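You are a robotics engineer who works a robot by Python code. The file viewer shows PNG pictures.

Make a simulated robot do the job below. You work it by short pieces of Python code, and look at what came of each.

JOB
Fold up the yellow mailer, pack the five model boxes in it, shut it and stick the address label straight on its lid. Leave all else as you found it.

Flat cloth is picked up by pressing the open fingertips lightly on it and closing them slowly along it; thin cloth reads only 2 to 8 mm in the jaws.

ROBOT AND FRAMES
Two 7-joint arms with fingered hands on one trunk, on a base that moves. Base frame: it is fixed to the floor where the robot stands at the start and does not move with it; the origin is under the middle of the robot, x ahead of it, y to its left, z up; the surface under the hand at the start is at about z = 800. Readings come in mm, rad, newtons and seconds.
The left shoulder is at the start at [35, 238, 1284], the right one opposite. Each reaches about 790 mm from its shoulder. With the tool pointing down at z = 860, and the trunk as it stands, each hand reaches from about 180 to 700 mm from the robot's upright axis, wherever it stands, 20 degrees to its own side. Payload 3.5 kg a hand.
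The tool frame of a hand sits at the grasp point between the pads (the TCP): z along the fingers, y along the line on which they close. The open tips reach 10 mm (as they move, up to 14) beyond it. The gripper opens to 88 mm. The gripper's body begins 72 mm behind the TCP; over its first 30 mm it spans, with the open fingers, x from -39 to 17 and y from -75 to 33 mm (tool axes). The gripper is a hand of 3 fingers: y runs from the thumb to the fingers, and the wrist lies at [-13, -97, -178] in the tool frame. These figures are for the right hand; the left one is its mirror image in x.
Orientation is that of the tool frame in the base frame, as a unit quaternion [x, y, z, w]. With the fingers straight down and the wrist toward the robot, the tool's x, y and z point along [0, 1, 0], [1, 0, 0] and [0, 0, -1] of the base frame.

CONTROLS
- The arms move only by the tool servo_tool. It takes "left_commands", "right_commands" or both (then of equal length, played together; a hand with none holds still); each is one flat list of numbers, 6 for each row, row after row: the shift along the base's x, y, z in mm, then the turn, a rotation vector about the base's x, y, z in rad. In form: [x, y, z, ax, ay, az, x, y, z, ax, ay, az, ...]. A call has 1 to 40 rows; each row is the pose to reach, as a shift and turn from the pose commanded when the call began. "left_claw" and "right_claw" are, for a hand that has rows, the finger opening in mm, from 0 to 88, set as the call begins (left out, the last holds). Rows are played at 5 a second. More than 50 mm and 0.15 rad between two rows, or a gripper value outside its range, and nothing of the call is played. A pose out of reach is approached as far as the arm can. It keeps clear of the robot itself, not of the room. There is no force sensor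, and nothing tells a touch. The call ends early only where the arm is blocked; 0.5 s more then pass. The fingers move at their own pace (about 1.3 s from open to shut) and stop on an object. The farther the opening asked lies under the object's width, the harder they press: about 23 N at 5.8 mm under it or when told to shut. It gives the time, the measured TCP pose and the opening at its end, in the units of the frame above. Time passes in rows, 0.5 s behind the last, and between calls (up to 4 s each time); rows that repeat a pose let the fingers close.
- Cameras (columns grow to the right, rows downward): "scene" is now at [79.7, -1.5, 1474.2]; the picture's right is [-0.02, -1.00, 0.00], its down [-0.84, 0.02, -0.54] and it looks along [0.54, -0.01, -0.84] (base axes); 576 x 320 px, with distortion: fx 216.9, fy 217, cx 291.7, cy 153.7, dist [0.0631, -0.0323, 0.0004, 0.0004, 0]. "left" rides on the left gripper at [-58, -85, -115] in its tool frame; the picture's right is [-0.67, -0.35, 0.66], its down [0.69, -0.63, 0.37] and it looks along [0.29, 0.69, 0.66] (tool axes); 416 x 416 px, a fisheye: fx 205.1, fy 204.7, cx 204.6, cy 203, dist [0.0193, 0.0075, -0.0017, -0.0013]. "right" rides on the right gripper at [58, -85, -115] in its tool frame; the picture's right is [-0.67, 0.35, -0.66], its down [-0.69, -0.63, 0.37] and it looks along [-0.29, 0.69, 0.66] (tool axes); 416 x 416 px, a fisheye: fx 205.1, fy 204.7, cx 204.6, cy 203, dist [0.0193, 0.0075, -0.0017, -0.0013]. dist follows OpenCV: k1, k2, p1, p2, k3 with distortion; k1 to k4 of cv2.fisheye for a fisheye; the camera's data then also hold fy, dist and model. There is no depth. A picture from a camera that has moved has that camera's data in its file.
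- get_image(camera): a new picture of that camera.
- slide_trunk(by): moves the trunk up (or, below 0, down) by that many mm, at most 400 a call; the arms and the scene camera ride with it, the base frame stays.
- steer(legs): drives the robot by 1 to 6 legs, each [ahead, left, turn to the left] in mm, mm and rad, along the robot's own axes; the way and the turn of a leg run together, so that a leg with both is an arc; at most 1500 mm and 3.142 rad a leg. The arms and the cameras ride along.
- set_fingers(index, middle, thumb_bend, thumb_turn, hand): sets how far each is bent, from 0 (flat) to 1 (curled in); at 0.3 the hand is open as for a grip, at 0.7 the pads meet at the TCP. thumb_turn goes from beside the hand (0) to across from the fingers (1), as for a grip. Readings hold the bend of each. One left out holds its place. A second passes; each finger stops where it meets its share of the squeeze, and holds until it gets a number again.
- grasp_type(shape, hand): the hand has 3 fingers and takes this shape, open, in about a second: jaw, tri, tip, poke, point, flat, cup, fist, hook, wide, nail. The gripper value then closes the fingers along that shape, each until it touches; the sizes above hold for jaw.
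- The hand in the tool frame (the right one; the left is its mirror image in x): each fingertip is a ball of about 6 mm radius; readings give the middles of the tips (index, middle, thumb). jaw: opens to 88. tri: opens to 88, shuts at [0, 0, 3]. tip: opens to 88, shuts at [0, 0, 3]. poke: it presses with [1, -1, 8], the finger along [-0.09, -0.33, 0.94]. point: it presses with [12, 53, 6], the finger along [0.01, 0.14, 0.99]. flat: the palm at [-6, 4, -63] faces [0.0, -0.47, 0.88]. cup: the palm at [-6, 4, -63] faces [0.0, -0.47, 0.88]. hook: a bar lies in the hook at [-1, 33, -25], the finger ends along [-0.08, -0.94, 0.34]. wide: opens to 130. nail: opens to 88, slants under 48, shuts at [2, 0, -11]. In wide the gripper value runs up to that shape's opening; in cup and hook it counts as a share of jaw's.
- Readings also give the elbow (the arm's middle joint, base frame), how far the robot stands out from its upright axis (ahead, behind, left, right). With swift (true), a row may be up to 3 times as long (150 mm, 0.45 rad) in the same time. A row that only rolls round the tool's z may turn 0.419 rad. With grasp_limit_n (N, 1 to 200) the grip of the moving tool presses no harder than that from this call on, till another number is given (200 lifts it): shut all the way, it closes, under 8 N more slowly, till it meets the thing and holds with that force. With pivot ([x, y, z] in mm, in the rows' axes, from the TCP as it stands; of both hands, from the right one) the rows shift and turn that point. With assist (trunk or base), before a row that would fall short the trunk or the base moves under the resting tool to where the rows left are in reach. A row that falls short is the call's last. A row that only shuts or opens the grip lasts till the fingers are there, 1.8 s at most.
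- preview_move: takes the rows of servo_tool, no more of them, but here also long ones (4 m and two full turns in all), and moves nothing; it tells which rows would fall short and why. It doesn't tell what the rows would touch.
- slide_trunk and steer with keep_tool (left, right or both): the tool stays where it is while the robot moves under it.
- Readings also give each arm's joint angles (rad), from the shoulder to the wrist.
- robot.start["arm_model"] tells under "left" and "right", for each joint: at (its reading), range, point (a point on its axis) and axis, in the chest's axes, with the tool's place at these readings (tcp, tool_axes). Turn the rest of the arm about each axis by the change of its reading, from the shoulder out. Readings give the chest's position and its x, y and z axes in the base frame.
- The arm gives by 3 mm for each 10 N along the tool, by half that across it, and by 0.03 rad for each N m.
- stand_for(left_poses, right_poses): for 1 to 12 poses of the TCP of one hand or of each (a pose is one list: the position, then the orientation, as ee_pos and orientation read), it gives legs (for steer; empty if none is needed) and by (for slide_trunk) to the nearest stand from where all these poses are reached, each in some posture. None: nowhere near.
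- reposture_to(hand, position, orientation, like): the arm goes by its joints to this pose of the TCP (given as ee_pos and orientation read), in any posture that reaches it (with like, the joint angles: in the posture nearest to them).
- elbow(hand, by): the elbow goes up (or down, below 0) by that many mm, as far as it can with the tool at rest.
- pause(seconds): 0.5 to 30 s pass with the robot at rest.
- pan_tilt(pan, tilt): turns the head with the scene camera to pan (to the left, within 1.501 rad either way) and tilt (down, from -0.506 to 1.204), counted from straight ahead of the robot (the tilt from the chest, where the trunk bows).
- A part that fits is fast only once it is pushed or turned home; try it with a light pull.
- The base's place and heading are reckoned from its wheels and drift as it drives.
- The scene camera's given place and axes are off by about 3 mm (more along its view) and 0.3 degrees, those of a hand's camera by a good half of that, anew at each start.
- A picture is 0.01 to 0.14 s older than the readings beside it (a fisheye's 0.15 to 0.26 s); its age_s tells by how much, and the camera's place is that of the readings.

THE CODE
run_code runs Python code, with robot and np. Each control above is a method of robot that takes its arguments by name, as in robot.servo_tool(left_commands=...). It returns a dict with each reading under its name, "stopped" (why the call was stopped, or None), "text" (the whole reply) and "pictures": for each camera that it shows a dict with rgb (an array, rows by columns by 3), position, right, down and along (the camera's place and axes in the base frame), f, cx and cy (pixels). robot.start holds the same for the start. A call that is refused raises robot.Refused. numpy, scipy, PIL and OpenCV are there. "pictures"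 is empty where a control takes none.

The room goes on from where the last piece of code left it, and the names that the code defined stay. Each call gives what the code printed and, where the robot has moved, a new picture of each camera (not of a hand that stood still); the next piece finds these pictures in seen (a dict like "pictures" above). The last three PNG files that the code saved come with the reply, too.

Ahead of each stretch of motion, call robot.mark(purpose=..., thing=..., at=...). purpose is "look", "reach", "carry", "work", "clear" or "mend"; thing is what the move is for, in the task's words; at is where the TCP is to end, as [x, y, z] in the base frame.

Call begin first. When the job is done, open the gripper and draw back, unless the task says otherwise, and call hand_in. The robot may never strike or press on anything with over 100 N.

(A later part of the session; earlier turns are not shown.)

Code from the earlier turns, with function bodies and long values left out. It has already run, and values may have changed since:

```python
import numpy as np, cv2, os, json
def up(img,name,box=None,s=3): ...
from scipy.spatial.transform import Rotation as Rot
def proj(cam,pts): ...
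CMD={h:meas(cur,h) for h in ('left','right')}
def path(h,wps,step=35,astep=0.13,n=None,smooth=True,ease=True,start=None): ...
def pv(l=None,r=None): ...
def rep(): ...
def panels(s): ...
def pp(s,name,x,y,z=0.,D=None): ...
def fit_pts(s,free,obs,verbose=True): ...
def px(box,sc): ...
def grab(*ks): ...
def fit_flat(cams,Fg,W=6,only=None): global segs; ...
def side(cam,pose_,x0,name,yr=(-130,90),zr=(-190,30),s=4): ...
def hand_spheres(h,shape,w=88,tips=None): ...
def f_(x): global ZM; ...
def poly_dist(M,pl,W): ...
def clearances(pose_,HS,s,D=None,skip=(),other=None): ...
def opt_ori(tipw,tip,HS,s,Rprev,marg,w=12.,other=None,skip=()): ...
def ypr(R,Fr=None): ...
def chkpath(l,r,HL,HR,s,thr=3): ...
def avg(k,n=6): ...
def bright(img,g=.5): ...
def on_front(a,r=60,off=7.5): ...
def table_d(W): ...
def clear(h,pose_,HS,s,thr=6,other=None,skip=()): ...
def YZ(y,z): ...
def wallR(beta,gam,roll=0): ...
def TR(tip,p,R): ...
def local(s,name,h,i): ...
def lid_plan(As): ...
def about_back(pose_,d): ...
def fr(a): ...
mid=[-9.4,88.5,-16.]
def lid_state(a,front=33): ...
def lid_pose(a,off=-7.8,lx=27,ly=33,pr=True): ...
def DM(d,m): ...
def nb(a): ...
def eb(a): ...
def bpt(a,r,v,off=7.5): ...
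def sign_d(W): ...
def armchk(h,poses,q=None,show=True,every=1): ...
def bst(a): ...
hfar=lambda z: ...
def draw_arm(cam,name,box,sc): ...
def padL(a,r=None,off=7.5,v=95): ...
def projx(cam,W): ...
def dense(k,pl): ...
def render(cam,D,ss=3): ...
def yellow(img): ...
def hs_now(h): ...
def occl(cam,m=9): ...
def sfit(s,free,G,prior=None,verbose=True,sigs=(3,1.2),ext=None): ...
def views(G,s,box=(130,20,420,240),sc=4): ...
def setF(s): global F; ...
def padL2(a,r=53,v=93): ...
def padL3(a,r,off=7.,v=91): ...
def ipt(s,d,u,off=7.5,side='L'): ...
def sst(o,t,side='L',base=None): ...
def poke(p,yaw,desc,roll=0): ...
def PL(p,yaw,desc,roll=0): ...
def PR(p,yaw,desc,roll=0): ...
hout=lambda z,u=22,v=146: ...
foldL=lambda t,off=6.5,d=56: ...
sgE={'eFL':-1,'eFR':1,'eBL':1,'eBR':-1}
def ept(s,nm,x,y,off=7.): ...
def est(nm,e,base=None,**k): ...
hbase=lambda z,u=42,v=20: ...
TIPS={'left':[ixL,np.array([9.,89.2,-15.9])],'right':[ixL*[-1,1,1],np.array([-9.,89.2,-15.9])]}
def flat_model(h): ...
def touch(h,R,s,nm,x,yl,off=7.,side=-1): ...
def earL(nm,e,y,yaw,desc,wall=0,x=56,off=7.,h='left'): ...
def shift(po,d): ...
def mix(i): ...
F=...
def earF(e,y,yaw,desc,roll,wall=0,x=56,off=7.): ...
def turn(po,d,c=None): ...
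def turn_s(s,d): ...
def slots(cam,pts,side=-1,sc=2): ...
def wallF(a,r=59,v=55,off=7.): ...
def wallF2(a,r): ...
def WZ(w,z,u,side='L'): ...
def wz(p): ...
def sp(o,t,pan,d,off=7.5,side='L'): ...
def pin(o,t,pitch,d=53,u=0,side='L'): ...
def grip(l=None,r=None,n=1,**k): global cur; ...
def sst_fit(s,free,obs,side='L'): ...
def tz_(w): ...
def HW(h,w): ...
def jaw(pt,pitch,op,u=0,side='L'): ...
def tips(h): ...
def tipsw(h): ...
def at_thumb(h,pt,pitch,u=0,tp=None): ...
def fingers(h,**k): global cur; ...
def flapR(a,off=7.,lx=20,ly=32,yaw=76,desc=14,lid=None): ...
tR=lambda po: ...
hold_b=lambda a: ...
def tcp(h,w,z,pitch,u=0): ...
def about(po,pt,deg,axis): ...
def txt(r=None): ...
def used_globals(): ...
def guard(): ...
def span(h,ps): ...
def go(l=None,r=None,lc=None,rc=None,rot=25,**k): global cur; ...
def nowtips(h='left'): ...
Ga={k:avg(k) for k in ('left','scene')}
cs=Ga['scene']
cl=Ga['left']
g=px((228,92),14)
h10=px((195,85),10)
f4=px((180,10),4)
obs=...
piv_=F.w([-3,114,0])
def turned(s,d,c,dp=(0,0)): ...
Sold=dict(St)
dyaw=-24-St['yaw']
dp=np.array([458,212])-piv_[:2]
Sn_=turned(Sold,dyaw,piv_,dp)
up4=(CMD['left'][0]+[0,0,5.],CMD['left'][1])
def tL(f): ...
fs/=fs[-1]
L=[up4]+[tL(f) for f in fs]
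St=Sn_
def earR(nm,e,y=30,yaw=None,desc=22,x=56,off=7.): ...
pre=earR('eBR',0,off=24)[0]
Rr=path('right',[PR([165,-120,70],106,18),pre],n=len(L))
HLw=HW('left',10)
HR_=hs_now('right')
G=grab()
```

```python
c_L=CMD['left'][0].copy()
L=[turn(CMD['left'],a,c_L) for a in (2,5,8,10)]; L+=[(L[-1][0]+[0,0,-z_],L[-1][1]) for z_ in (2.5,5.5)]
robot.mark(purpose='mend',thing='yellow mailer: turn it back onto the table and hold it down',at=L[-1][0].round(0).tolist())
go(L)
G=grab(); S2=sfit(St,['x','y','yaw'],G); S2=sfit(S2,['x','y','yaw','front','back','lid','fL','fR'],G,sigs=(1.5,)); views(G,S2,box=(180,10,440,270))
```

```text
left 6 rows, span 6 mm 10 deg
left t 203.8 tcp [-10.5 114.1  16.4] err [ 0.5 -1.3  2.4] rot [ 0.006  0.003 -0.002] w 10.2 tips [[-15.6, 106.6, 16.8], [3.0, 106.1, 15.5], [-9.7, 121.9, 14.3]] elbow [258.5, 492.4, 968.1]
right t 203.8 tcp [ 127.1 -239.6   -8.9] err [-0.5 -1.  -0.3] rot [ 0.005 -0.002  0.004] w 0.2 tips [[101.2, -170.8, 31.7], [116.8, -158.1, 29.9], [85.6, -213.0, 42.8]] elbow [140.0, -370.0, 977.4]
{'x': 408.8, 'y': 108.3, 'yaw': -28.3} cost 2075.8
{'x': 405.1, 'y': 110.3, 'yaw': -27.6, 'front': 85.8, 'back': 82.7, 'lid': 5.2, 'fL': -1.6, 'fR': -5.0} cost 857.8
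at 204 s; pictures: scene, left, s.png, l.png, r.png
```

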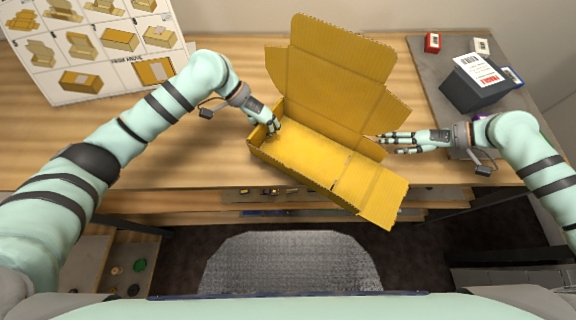

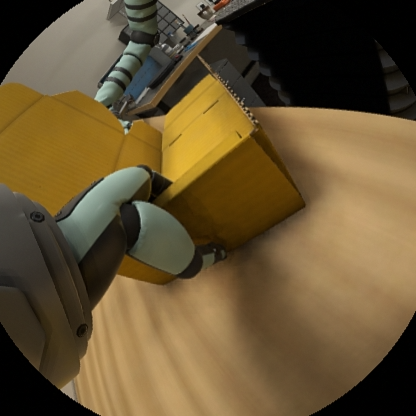

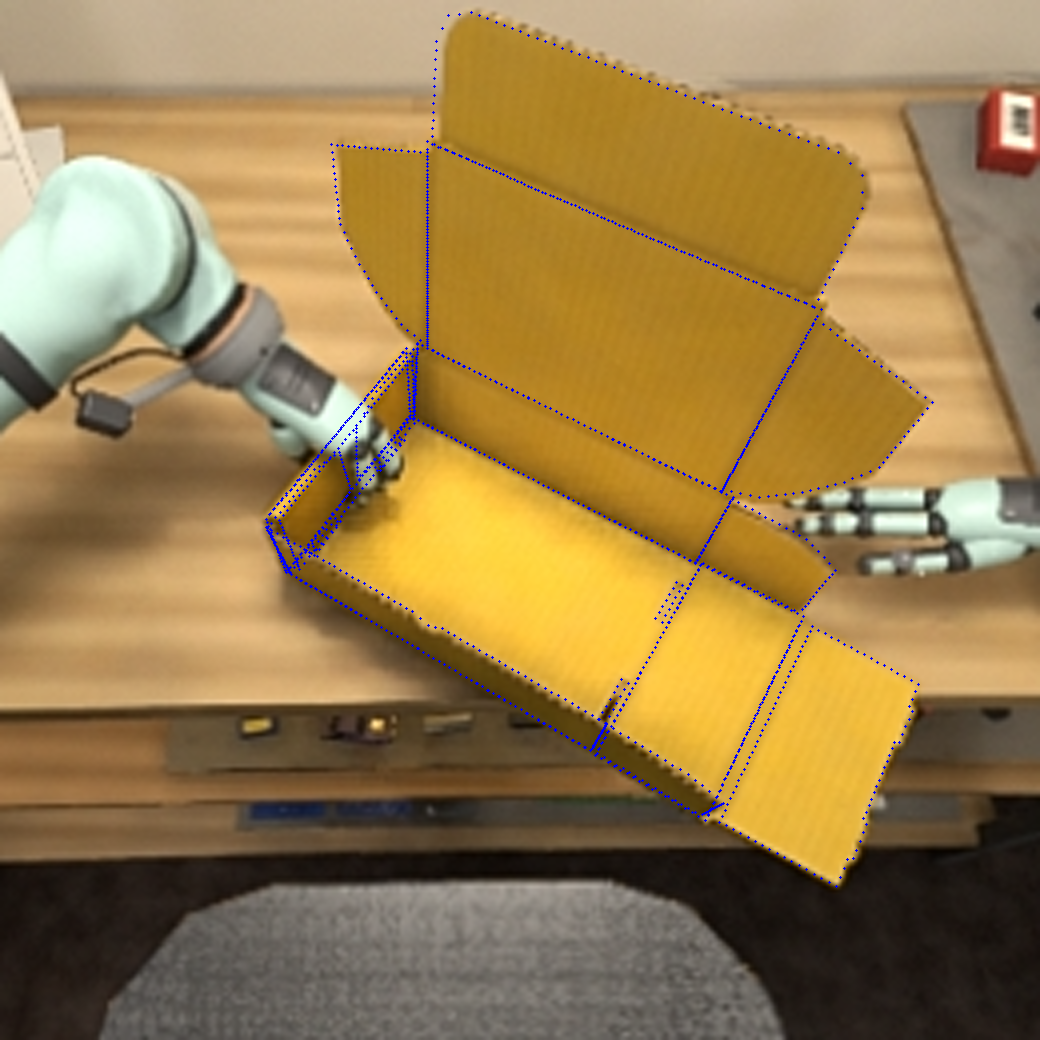

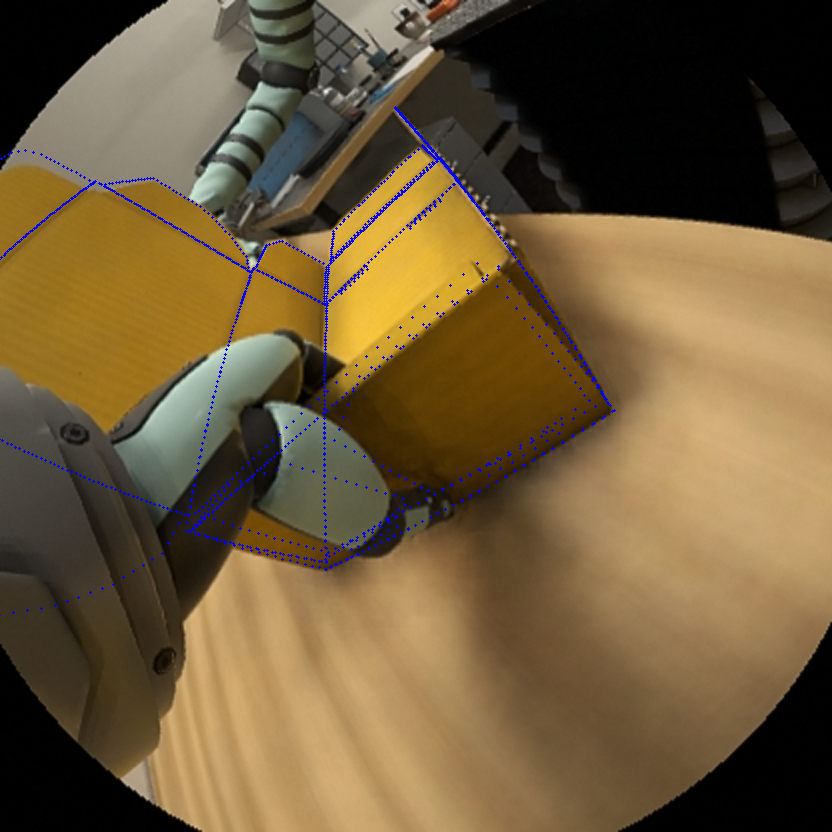

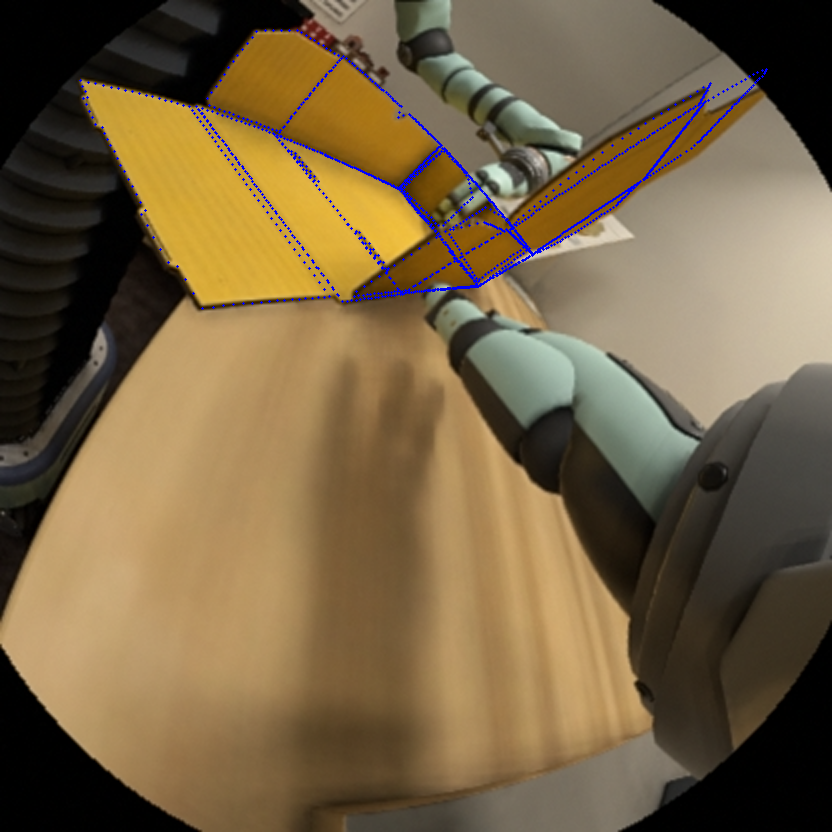

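```python
St=dict(S2,fL=5,fR=0); setF(St); rep()
robot.mark(purpose='reach',thing='right ears of the yellow mailer (trunk up for arm room)',at=CMD['right'][0].round(0).tolist())
cur=robot.slide_trunk(by=100,keep_tool='both'); txt(); rep(); print(cur['stopped'],cur['chest position'],cur['trunk travel left (down, up)'])
G=grab(); S2=sfit(St,['x','y','yaw','front','back','lid'],G,sigs=(1.5,)); views(G,S2,box=(180,10,440,270))
```

```text
left t 203.8 tcp [ -7.7 114.2  16.4] err [ 0.6 -1.2  2.4] rot [ 0.006  0.003 -0.002] w 10.2 tips [[-12.4, 106.5, 16.8], [6.2, 107.1, 15.5], [-7.5, 122.1, 14.3]] elbow [258.5, 492.4, 968.1]
right t 203.8 tcp [ 151.9 -230.    -8.9] err [-0.4 -1.1 -0.3] rot [ 0.005 -0.002  0.004] w 0.2 tips [[121.8, -163.0, 31.7], [136.5, -149.4, 29.9], [108.9, -206.2, 42.8]] elbow [140.0, -370.0, 977.4]
left t 206.0 tcp [ -6.2 114.9  16.4] err [ 2.2 -0.5  2.4] rot [0.006 0.004 0.004] w 10.7 tips [[-10.4, 106.8, 15.0], [4.4, 108.3, 16.0], [-9.5, 122.9, 14.2]] elbow [233.8, 436.6, 1049.2]
right t 206.0 tcp [ 152.1 -228.    -9.1] err [-0.2  0.9 -0.5] rot [ 0.005 -0.002  0.004] w 80.7 tips [[121.3, -161.3, 32.0], [136.7, -147.4, 29.7], [109.0, -204.1, 42.6]] elbow [145.5, -319.2, 1031.6]
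None [-6.4, 110.9, 1246.9] [-323.0, 132.0]
{'x': 420.0, 'y': 106.8, 'yaw': -20.5, 'front': 85.8, 'back': 83.8, 'lid': 2.4} cost 760.4
at 206 s; pictures: scene, right, s.png, l.png, r.png
```

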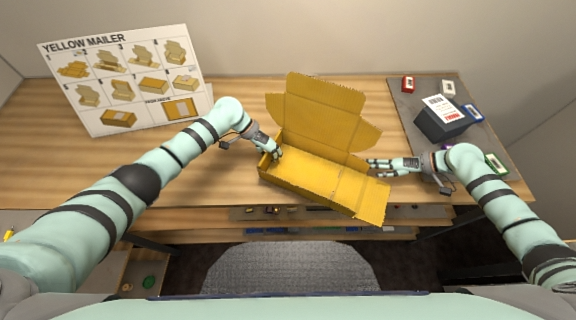

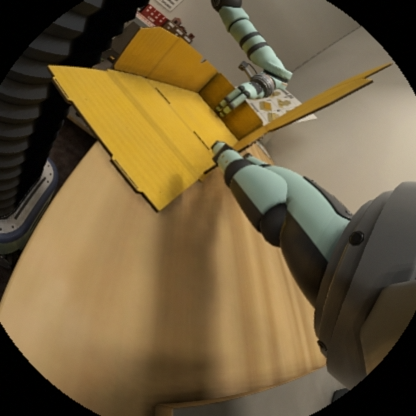

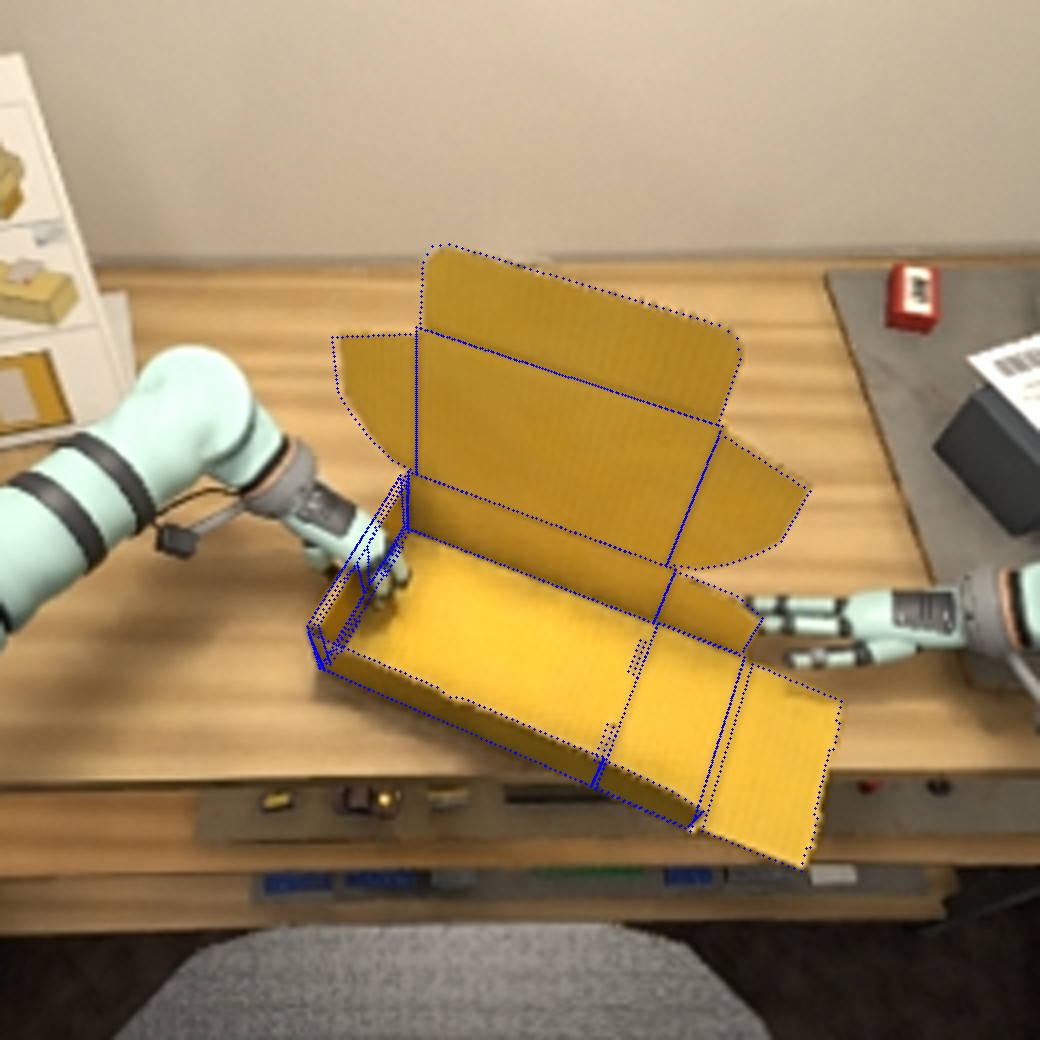

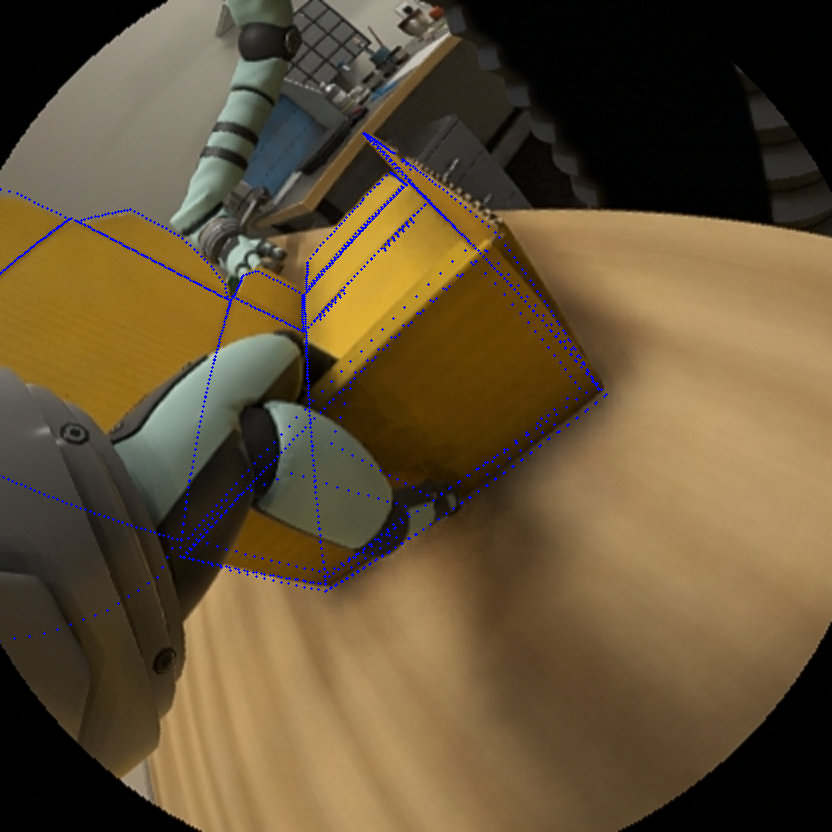

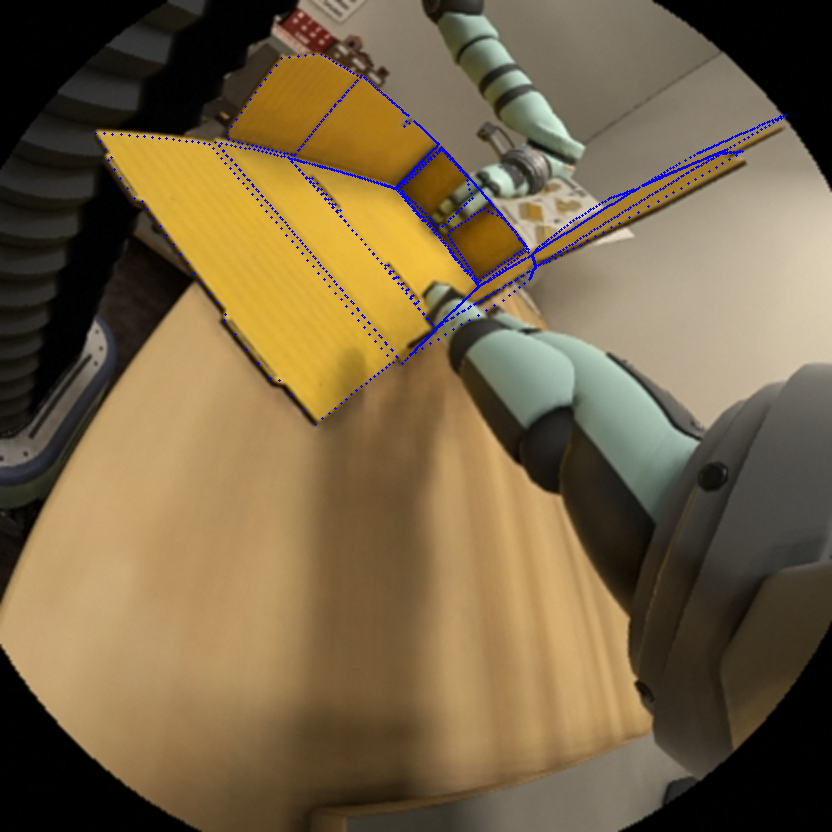

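```python
St=dict(S2); setF(St); print(F.l(CMD['right'][0]+CMD['right'][1]@mid),ypr(CMD['right'][1]))
wp=[earR('eBR',e)[0] for e in (8,25,45,65,85,105,122,139)]
Rr=path('right',wp,step=22); pv(None,Rr); print(len(Rr))
robot.mark(purpose='work',thing='back right ear of the yellow mailer: fold in',at=Rr[-1][0].round(0).tolist())
go(None,Rr)
G=grab(); S2=sfit(est('eBR',139),['x','y','yaw','front','back','lid'],G,sigs=(2.5,1.2)); views(G,S2,box=(220,60,420,240),sc=5)
```

```text
[ 103.40566379 -166.06486471   29.57294499] [100.  15.   0.]
preview: every row is in reach
right fingertips at the last pose, as now bent (base frame): [[407.0, 19.0, 839.0], [428.0, 22.0, 837.0], [373.0, -9.0, 849.0]]
8
right 8 rows, span 116 mm 7 deg
left t 208.0 tcp [ -7.7 113.2  15.9] err [ 1.5 -0.5  1.9] rot [0.006 0.003 0.004] w 10.7 tips [[-12.7, 104.2, 14.4], [3.7, 106.6, 15.9], [-9.9, 119.6, 14.1]] elbow [233.8, 436.6, 1049.2]
right t 208.0 tcp [  32.6 -156.9   -3.2] err [ 0.   2.6 -0.8] rot [ 0.001 -0.001 -0.001] w 0.0 tips [[19.6, -86.3, 34.1], [36.4, -74.0, 36.9], [-3.0, -122.8, 48.4]] elbow [104.5, -306.4, 1008.3]
{'x': 432.2, 'y': 103.3, 'yaw': -13.0, 'front': 87.8, 'back': 74.3, 'lid': 15.5} cost 848.3
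at 208 s; pictures: scene, right, s.png, l.png, r.png
```

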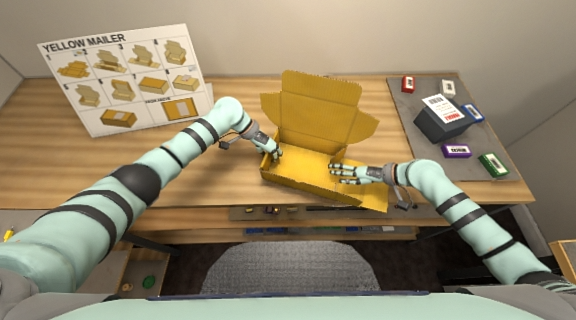

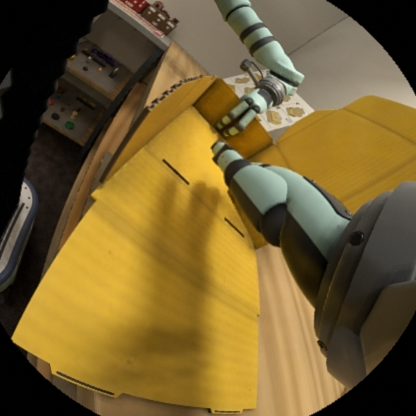

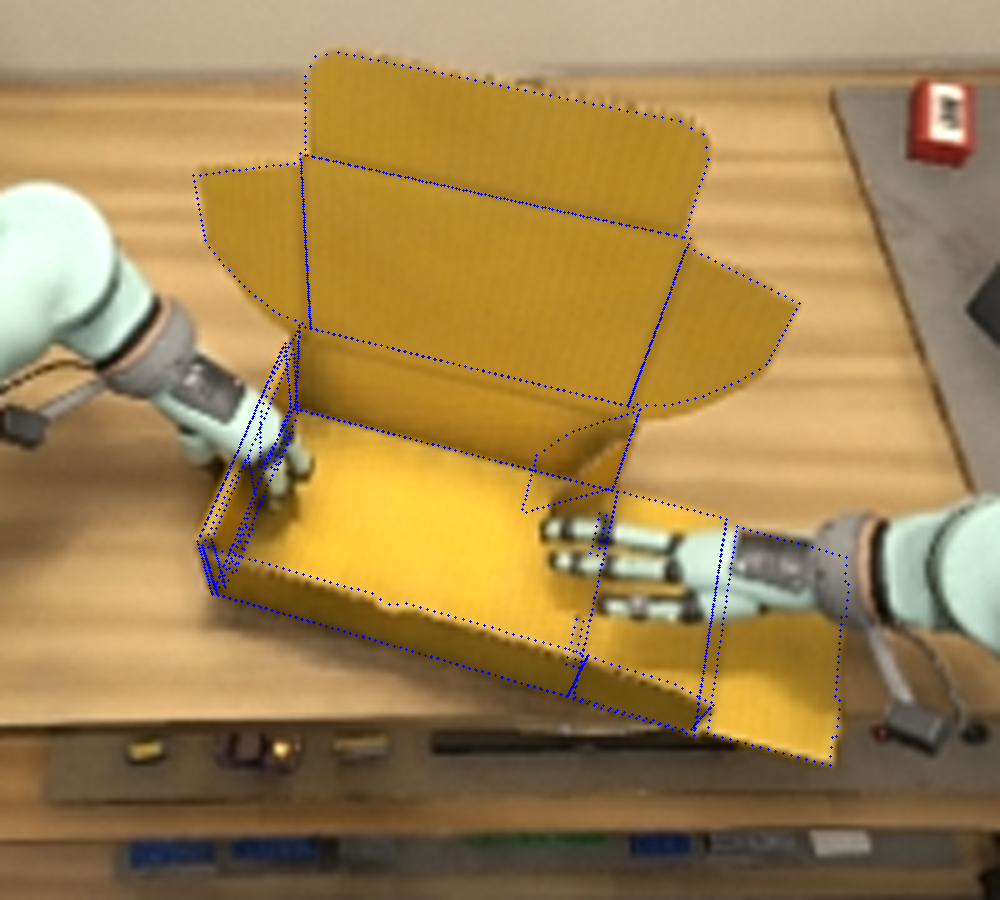

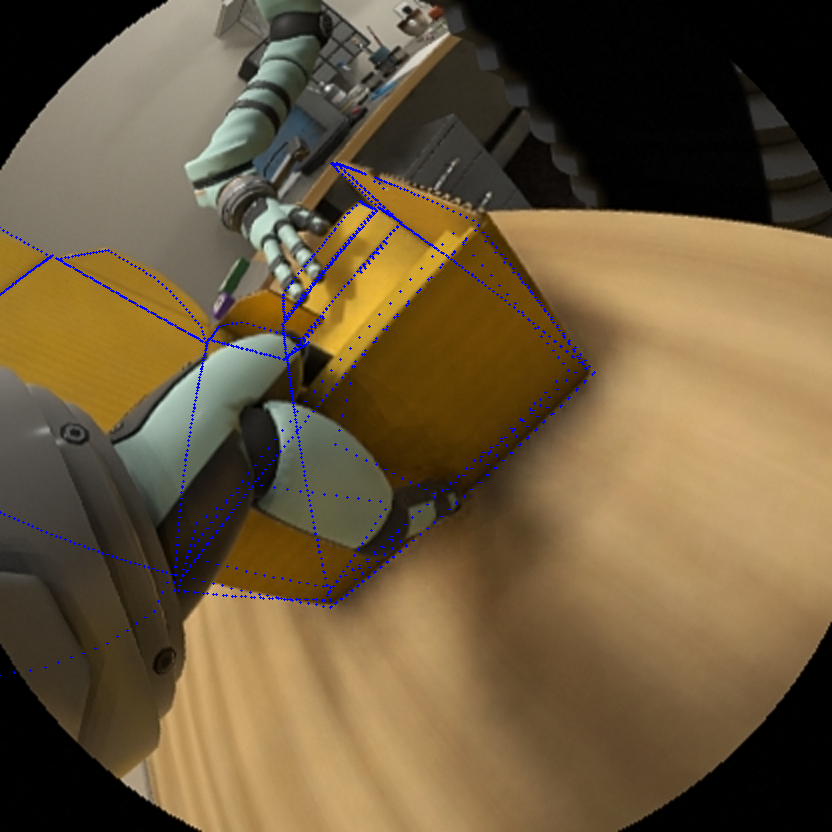

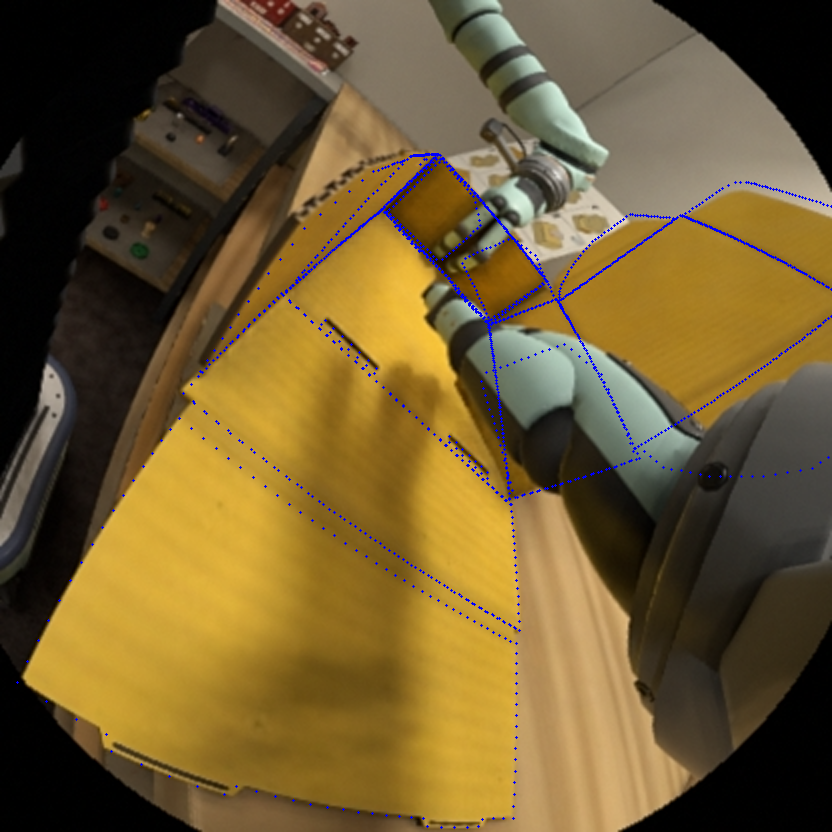

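```python
St=dict(S2,back=85,lid=2); setF(St); rep()
Ga={k:avg(k) for k in ('scene','left','right')}
up(bright(Ga['scene']['rgb'],1.0),'s2.png',(300,130,370,190),14)
up(bright(Ga['left']['rgb'],.7),'l.png',(90,110,190,200),10)
for e in (105,115,125):
    s=est('eBR',e); print(e,[local(s,'eBR','right',i) for i in (0,1)],[((proj(Ga['scene'],pp(s,'eBR',*q))-[300,130]+.5)*14).round(0) for q in ((0,71.5),(49,68.5),(73,55),(73,7))])
```

```text
left t 208.0 tcp [ -5.5 113.9  15.9] err [ 1.5 -0.7  1.9] rot [0.006 0.002 0.004] w 10.7 tips [[-11.7, 105.6, 14.4], [4.8, 105.8, 15.9], [-6.9, 120.5, 14.1]] elbow [233.8, 436.6, 1049.2]
right t 208.0 tcp [  -0.9 -159.2   -3.2] err [ 0.4  2.5 -0.8] rot [ 0.001 -0.001 -0.001] w 0.0 tips [[-4.5, -87.5, 34.1], [13.7, -77.5, 36.9], [-31.7, -120.8, 48.4]] elbow [104.5, -306.4, 1008.3]
105 [array([88. , 25.4,  4.6]), array([73.2, 29.8, 18.9])] [array([663., 210.]), array([569., 365.]), array([510., 477.]), array([470., 593.])]
115 [array([ 87.4,  25.4, -10.7]), array([75.3, 29.8,  5.9])] [array([663., 210.]), array([535., 346.]), array([459., 447.]), array([422., 564.])]
125 [array([ 84.2,  25.4, -25.8]), array([75.2, 29.8, -7.3])] [array([663., 210.]), array([505., 322.]), array([415., 411.]), array([381., 529.])]
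at 208 s; pictures: s2.png, l.png
```

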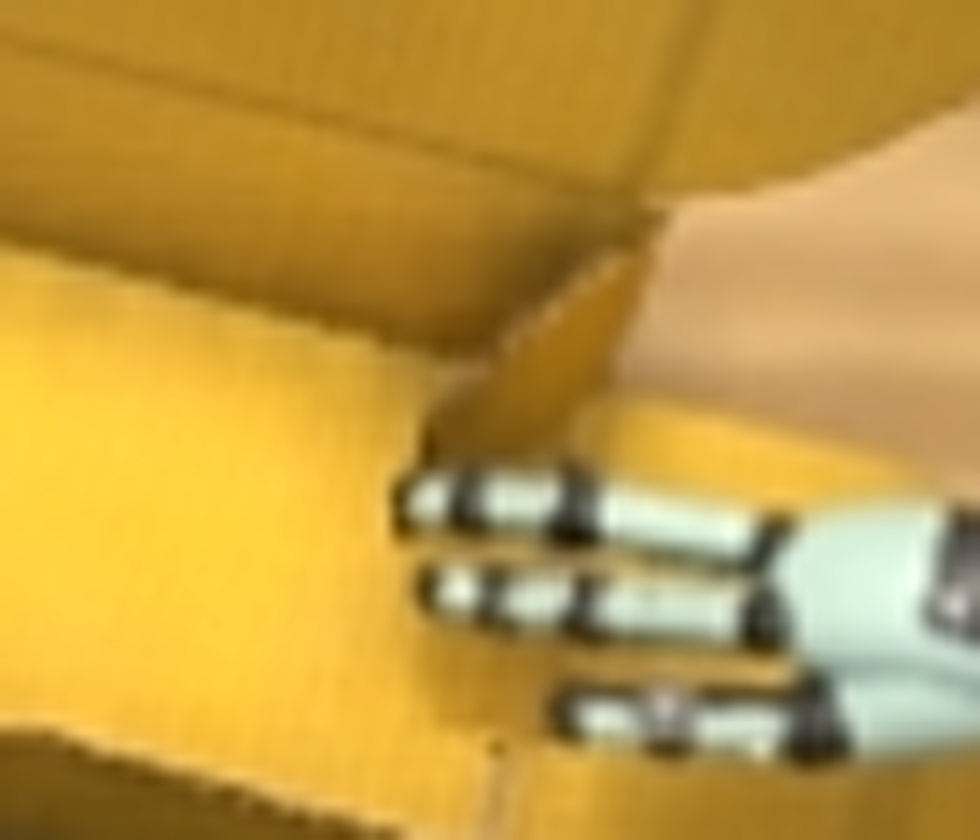

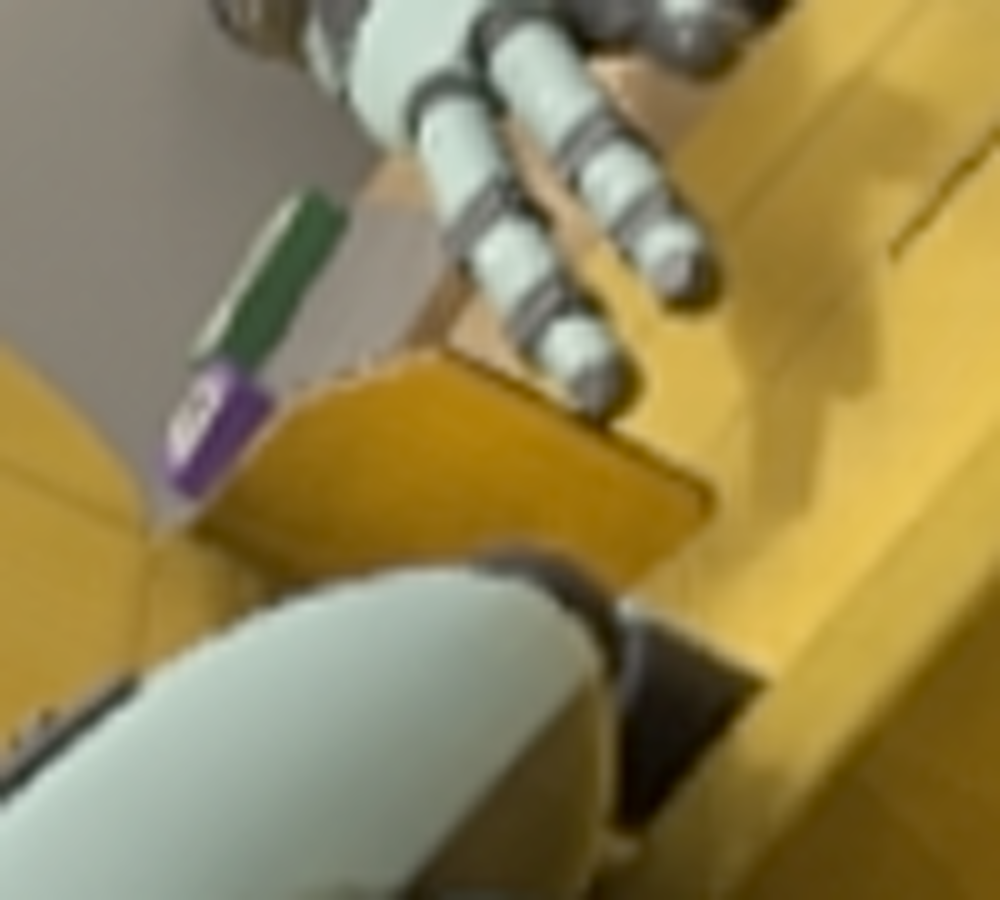

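```python
wp=[PR([13,-96,35],92,22),PR([22,-106,34],94,22),earR('eBR',118,x=49)[0],earR('eBR',132,x=48)[0],shift(earR('eBR',142,x=47)[0],[3,0,0])]
for q in wp: print(F.l(q[0]+q[1]@mid).round(0))
Rr=path('right',wp,step=14); pv(None,Rr); print(len(Rr))
robot.mark(purpose='work',thing='back right ear of the yellow mailer: crease it inward',at=Rr[-1][0].round(0).tolist())
go(None,Rr)
G=grab(); S2=sfit(est('eBR',139),['x','y','yaw','front','lid'],G,sigs=(2.5,1.2)); views(G,S2,box=(220,60,420,240),sc=5); print([local(dict(S2,eBR=135),'eBR','right',i) for i in (0,1)])
```

```text
[ 13. -96.  35.]
[  22. -106.   34.]
[ 33. -99.  35.]
[ 40. -88.  35.]
[ 48. -83.  34.]
preview: every row is in reach
right fingertips at the last pose, as now bent (base frame): [[439.0, 6.0, 833.0], [458.0, 14.0, 837.0], [409.0, -24.0, 847.0]]
6
right 6 rows, span 43 mm 10 deg
left t 209.7 tcp [ -6.3 113.5  15.3] err [ 0.7 -1.   1.3] rot [0.008 0.002 0.004] w 9.9 tips [[-11.6, 103.8, 14.7], [4.1, 107.1, 16.1], [-9.4, 121.4, 14.0]] elbow [232.8, 435.4, 1047.4]
right t 209.7 tcp [  42.5 -164.7   -3.6] err [ 0.6 -0.3  0.3] rot [ 0.005 -0.001  0.002] w 0.0 tips [[30.8, -94.7, 32.3], [47.0, -82.8, 35.1], [7.0, -130.7, 48.2]] elbow [157.0, -293.3, 1014.2]
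{'x': 453.1, 'y': 101.6, 'yaw': -2.8, 'front': 86.5, 'lid': 1.5} cost 653.4
[array([ 73. ,  23.4, -49.3]), array([ 66.7,  27.8, -30.5])]
at 210 s; pictures: scene, right, s.png, l.png, r.png
```

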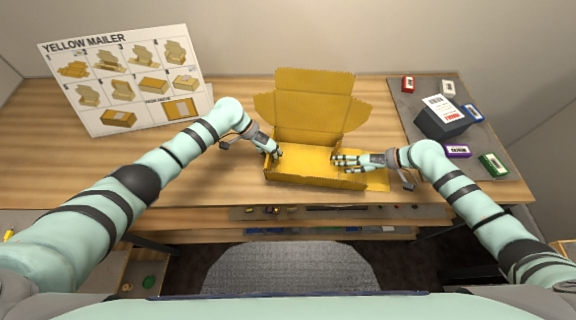

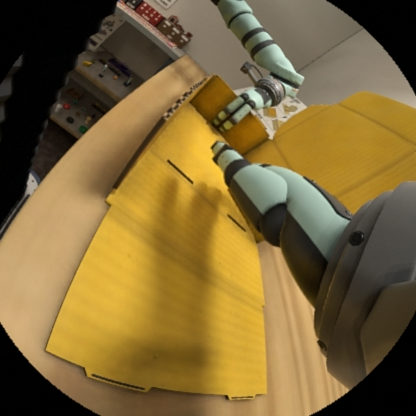

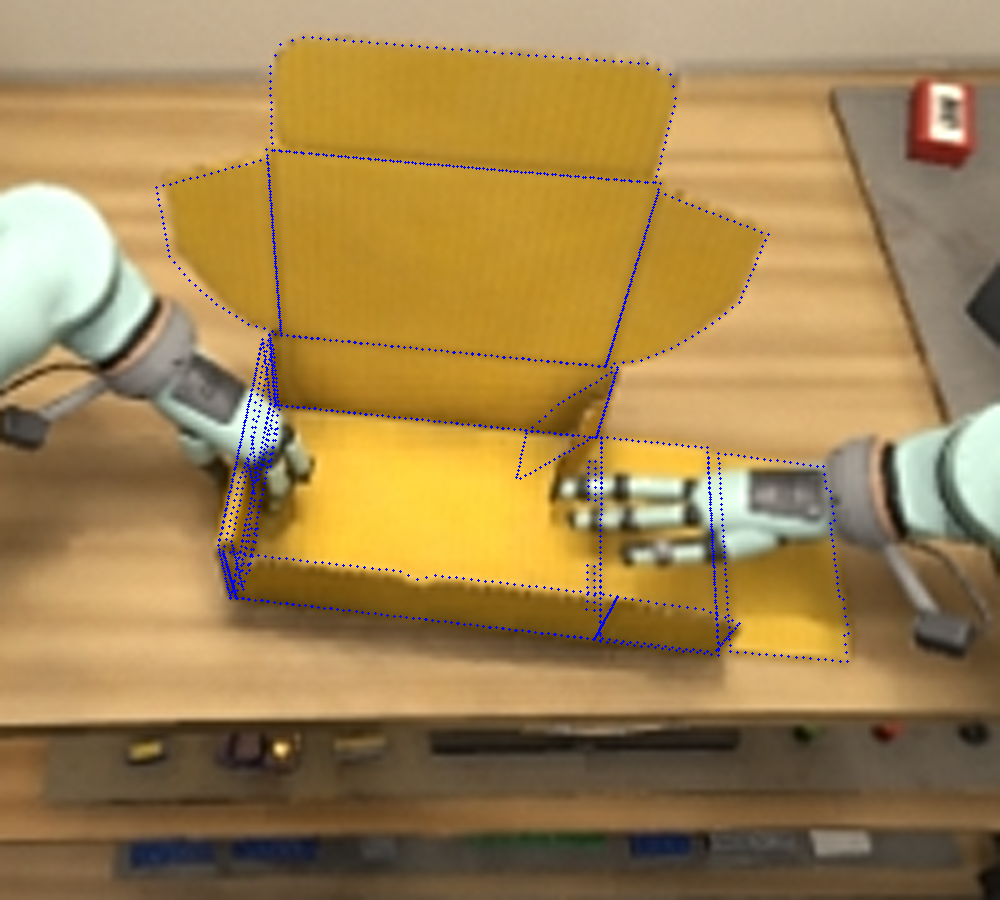

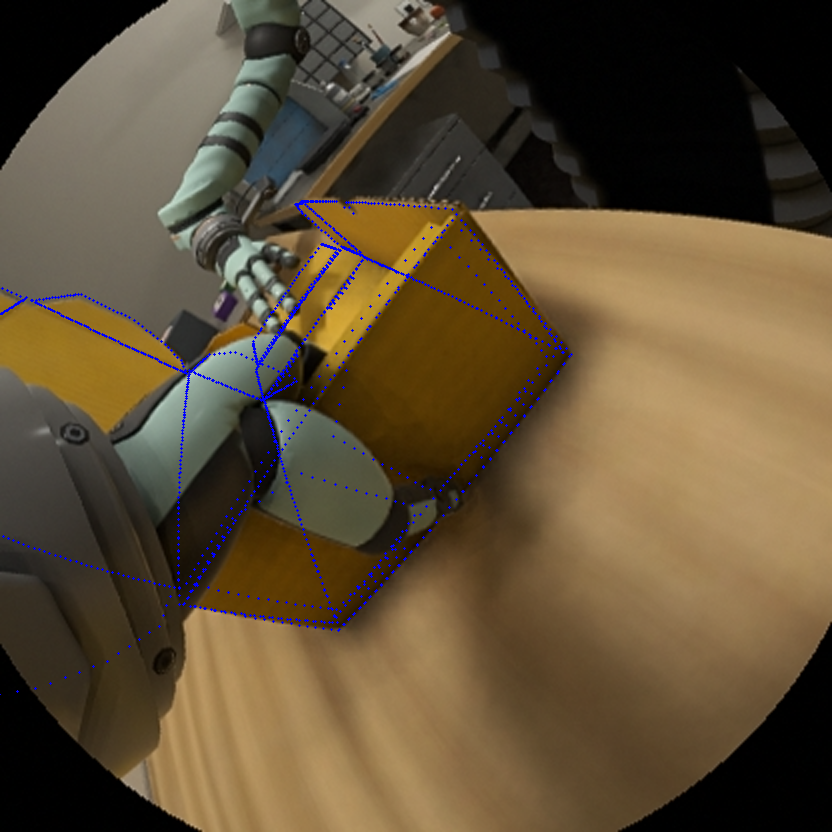

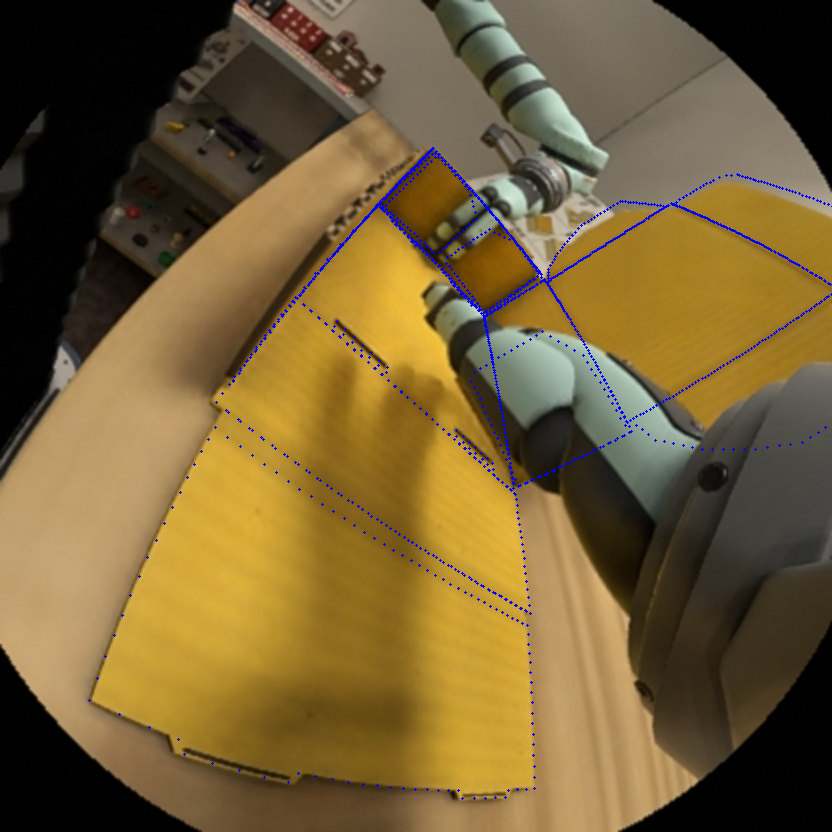

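```python
St=dict(S2); setF(St); print(F.l(CMD['right'][0]+CMD['right'][1]@mid),ypr(CMD['right'][1]))
def earM(nm,e,x,yaw,y=30,desc=22,off=7.,roll=0):
    s=est(nm,e); return TR(mid,ept(s,nm,x,y,off),poke(0,yaw,desc,roll))
wp=[PR([6,-125,35],88,22),PR([12,-163,35],90,22),PR([30,-160,34],90,22)]+[earM('eBR',e,x_,90) for e,x_ in ((66,50),(85,48),(105,46),(125,44),(141,42))]
for q in wp: print(F.l(q[0]+q[1]@mid).round(0))
Rr=path('right',wp,step=22); pv(None,Rr); print(len(Rr))
robot.mark(purpose='work',thing='back right ear of the yellow mailer: crease it inward',at=Rr[-1][0].round(0).tolist())
go(None,Rr)
G=grab(); S2=sfit(est('eBR',139),['x','y','yaw','front','lid'],G,sigs=(2.5,1.2)); views(G,S2,box=(220,60,420,240),sc=5); print([local(dict(S2,eBR=135),'eBR','right',i) for i in (0,1)])
```

```text
[ 12.10765105 -89.21546672  34.3059441 ] [82. 15.  0.]
[   6. -125.   35.]
[  12. -163.   35.]
[  30. -160.   34.]
[  37. -141.   35.]
[  32. -126.   36.]
[  33. -110.   35.]
[ 39. -95.  35.]
[ 48. -86.  34.]
preview: every row is in reach
right fingertips at the last pose, as now bent (base frame): [[477.0, 4.0, 832.0], [495.0, 14.0, 835.0], [450.0, -30.0, 847.0]]
9
right 9 rows, span 78 mm 8 deg
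left t 212.0 tcp [ -7.1 113.6  15.2] err [ 0.4 -1.   1.2] rot [0.009 0.001 0.006] w 10.3 tips [[-14.0, 105.0, 14.6], [0.3, 105.1, 15.8], [-8.2, 121.4, 13.5]] elbow [228.5, 435.1, 1050.6]
right t 212.0 tcp [  37.8 -168.4   -3.1] err [-0.3 -0.5  0.9] rot [ 0.003 -0.001 -0.003] w 0.0 tips [[28.6, -97.8, 33.1], [46.7, -85.9, 36.8], [3.8, -132.9, 48.6]] elbow [217.4, -263.3, 1029.4]
{'x': 454.6, 'y': 100.7, 'yaw': -1.6, 'front': 88.0, 'lid': 1.5} cost 756.3
[array([ 50.5,  27. , -26.2]), array([45.9, 32.3, -5.4])]
at 212 s; pictures: scene, right, s.png, l.png, r.png
```

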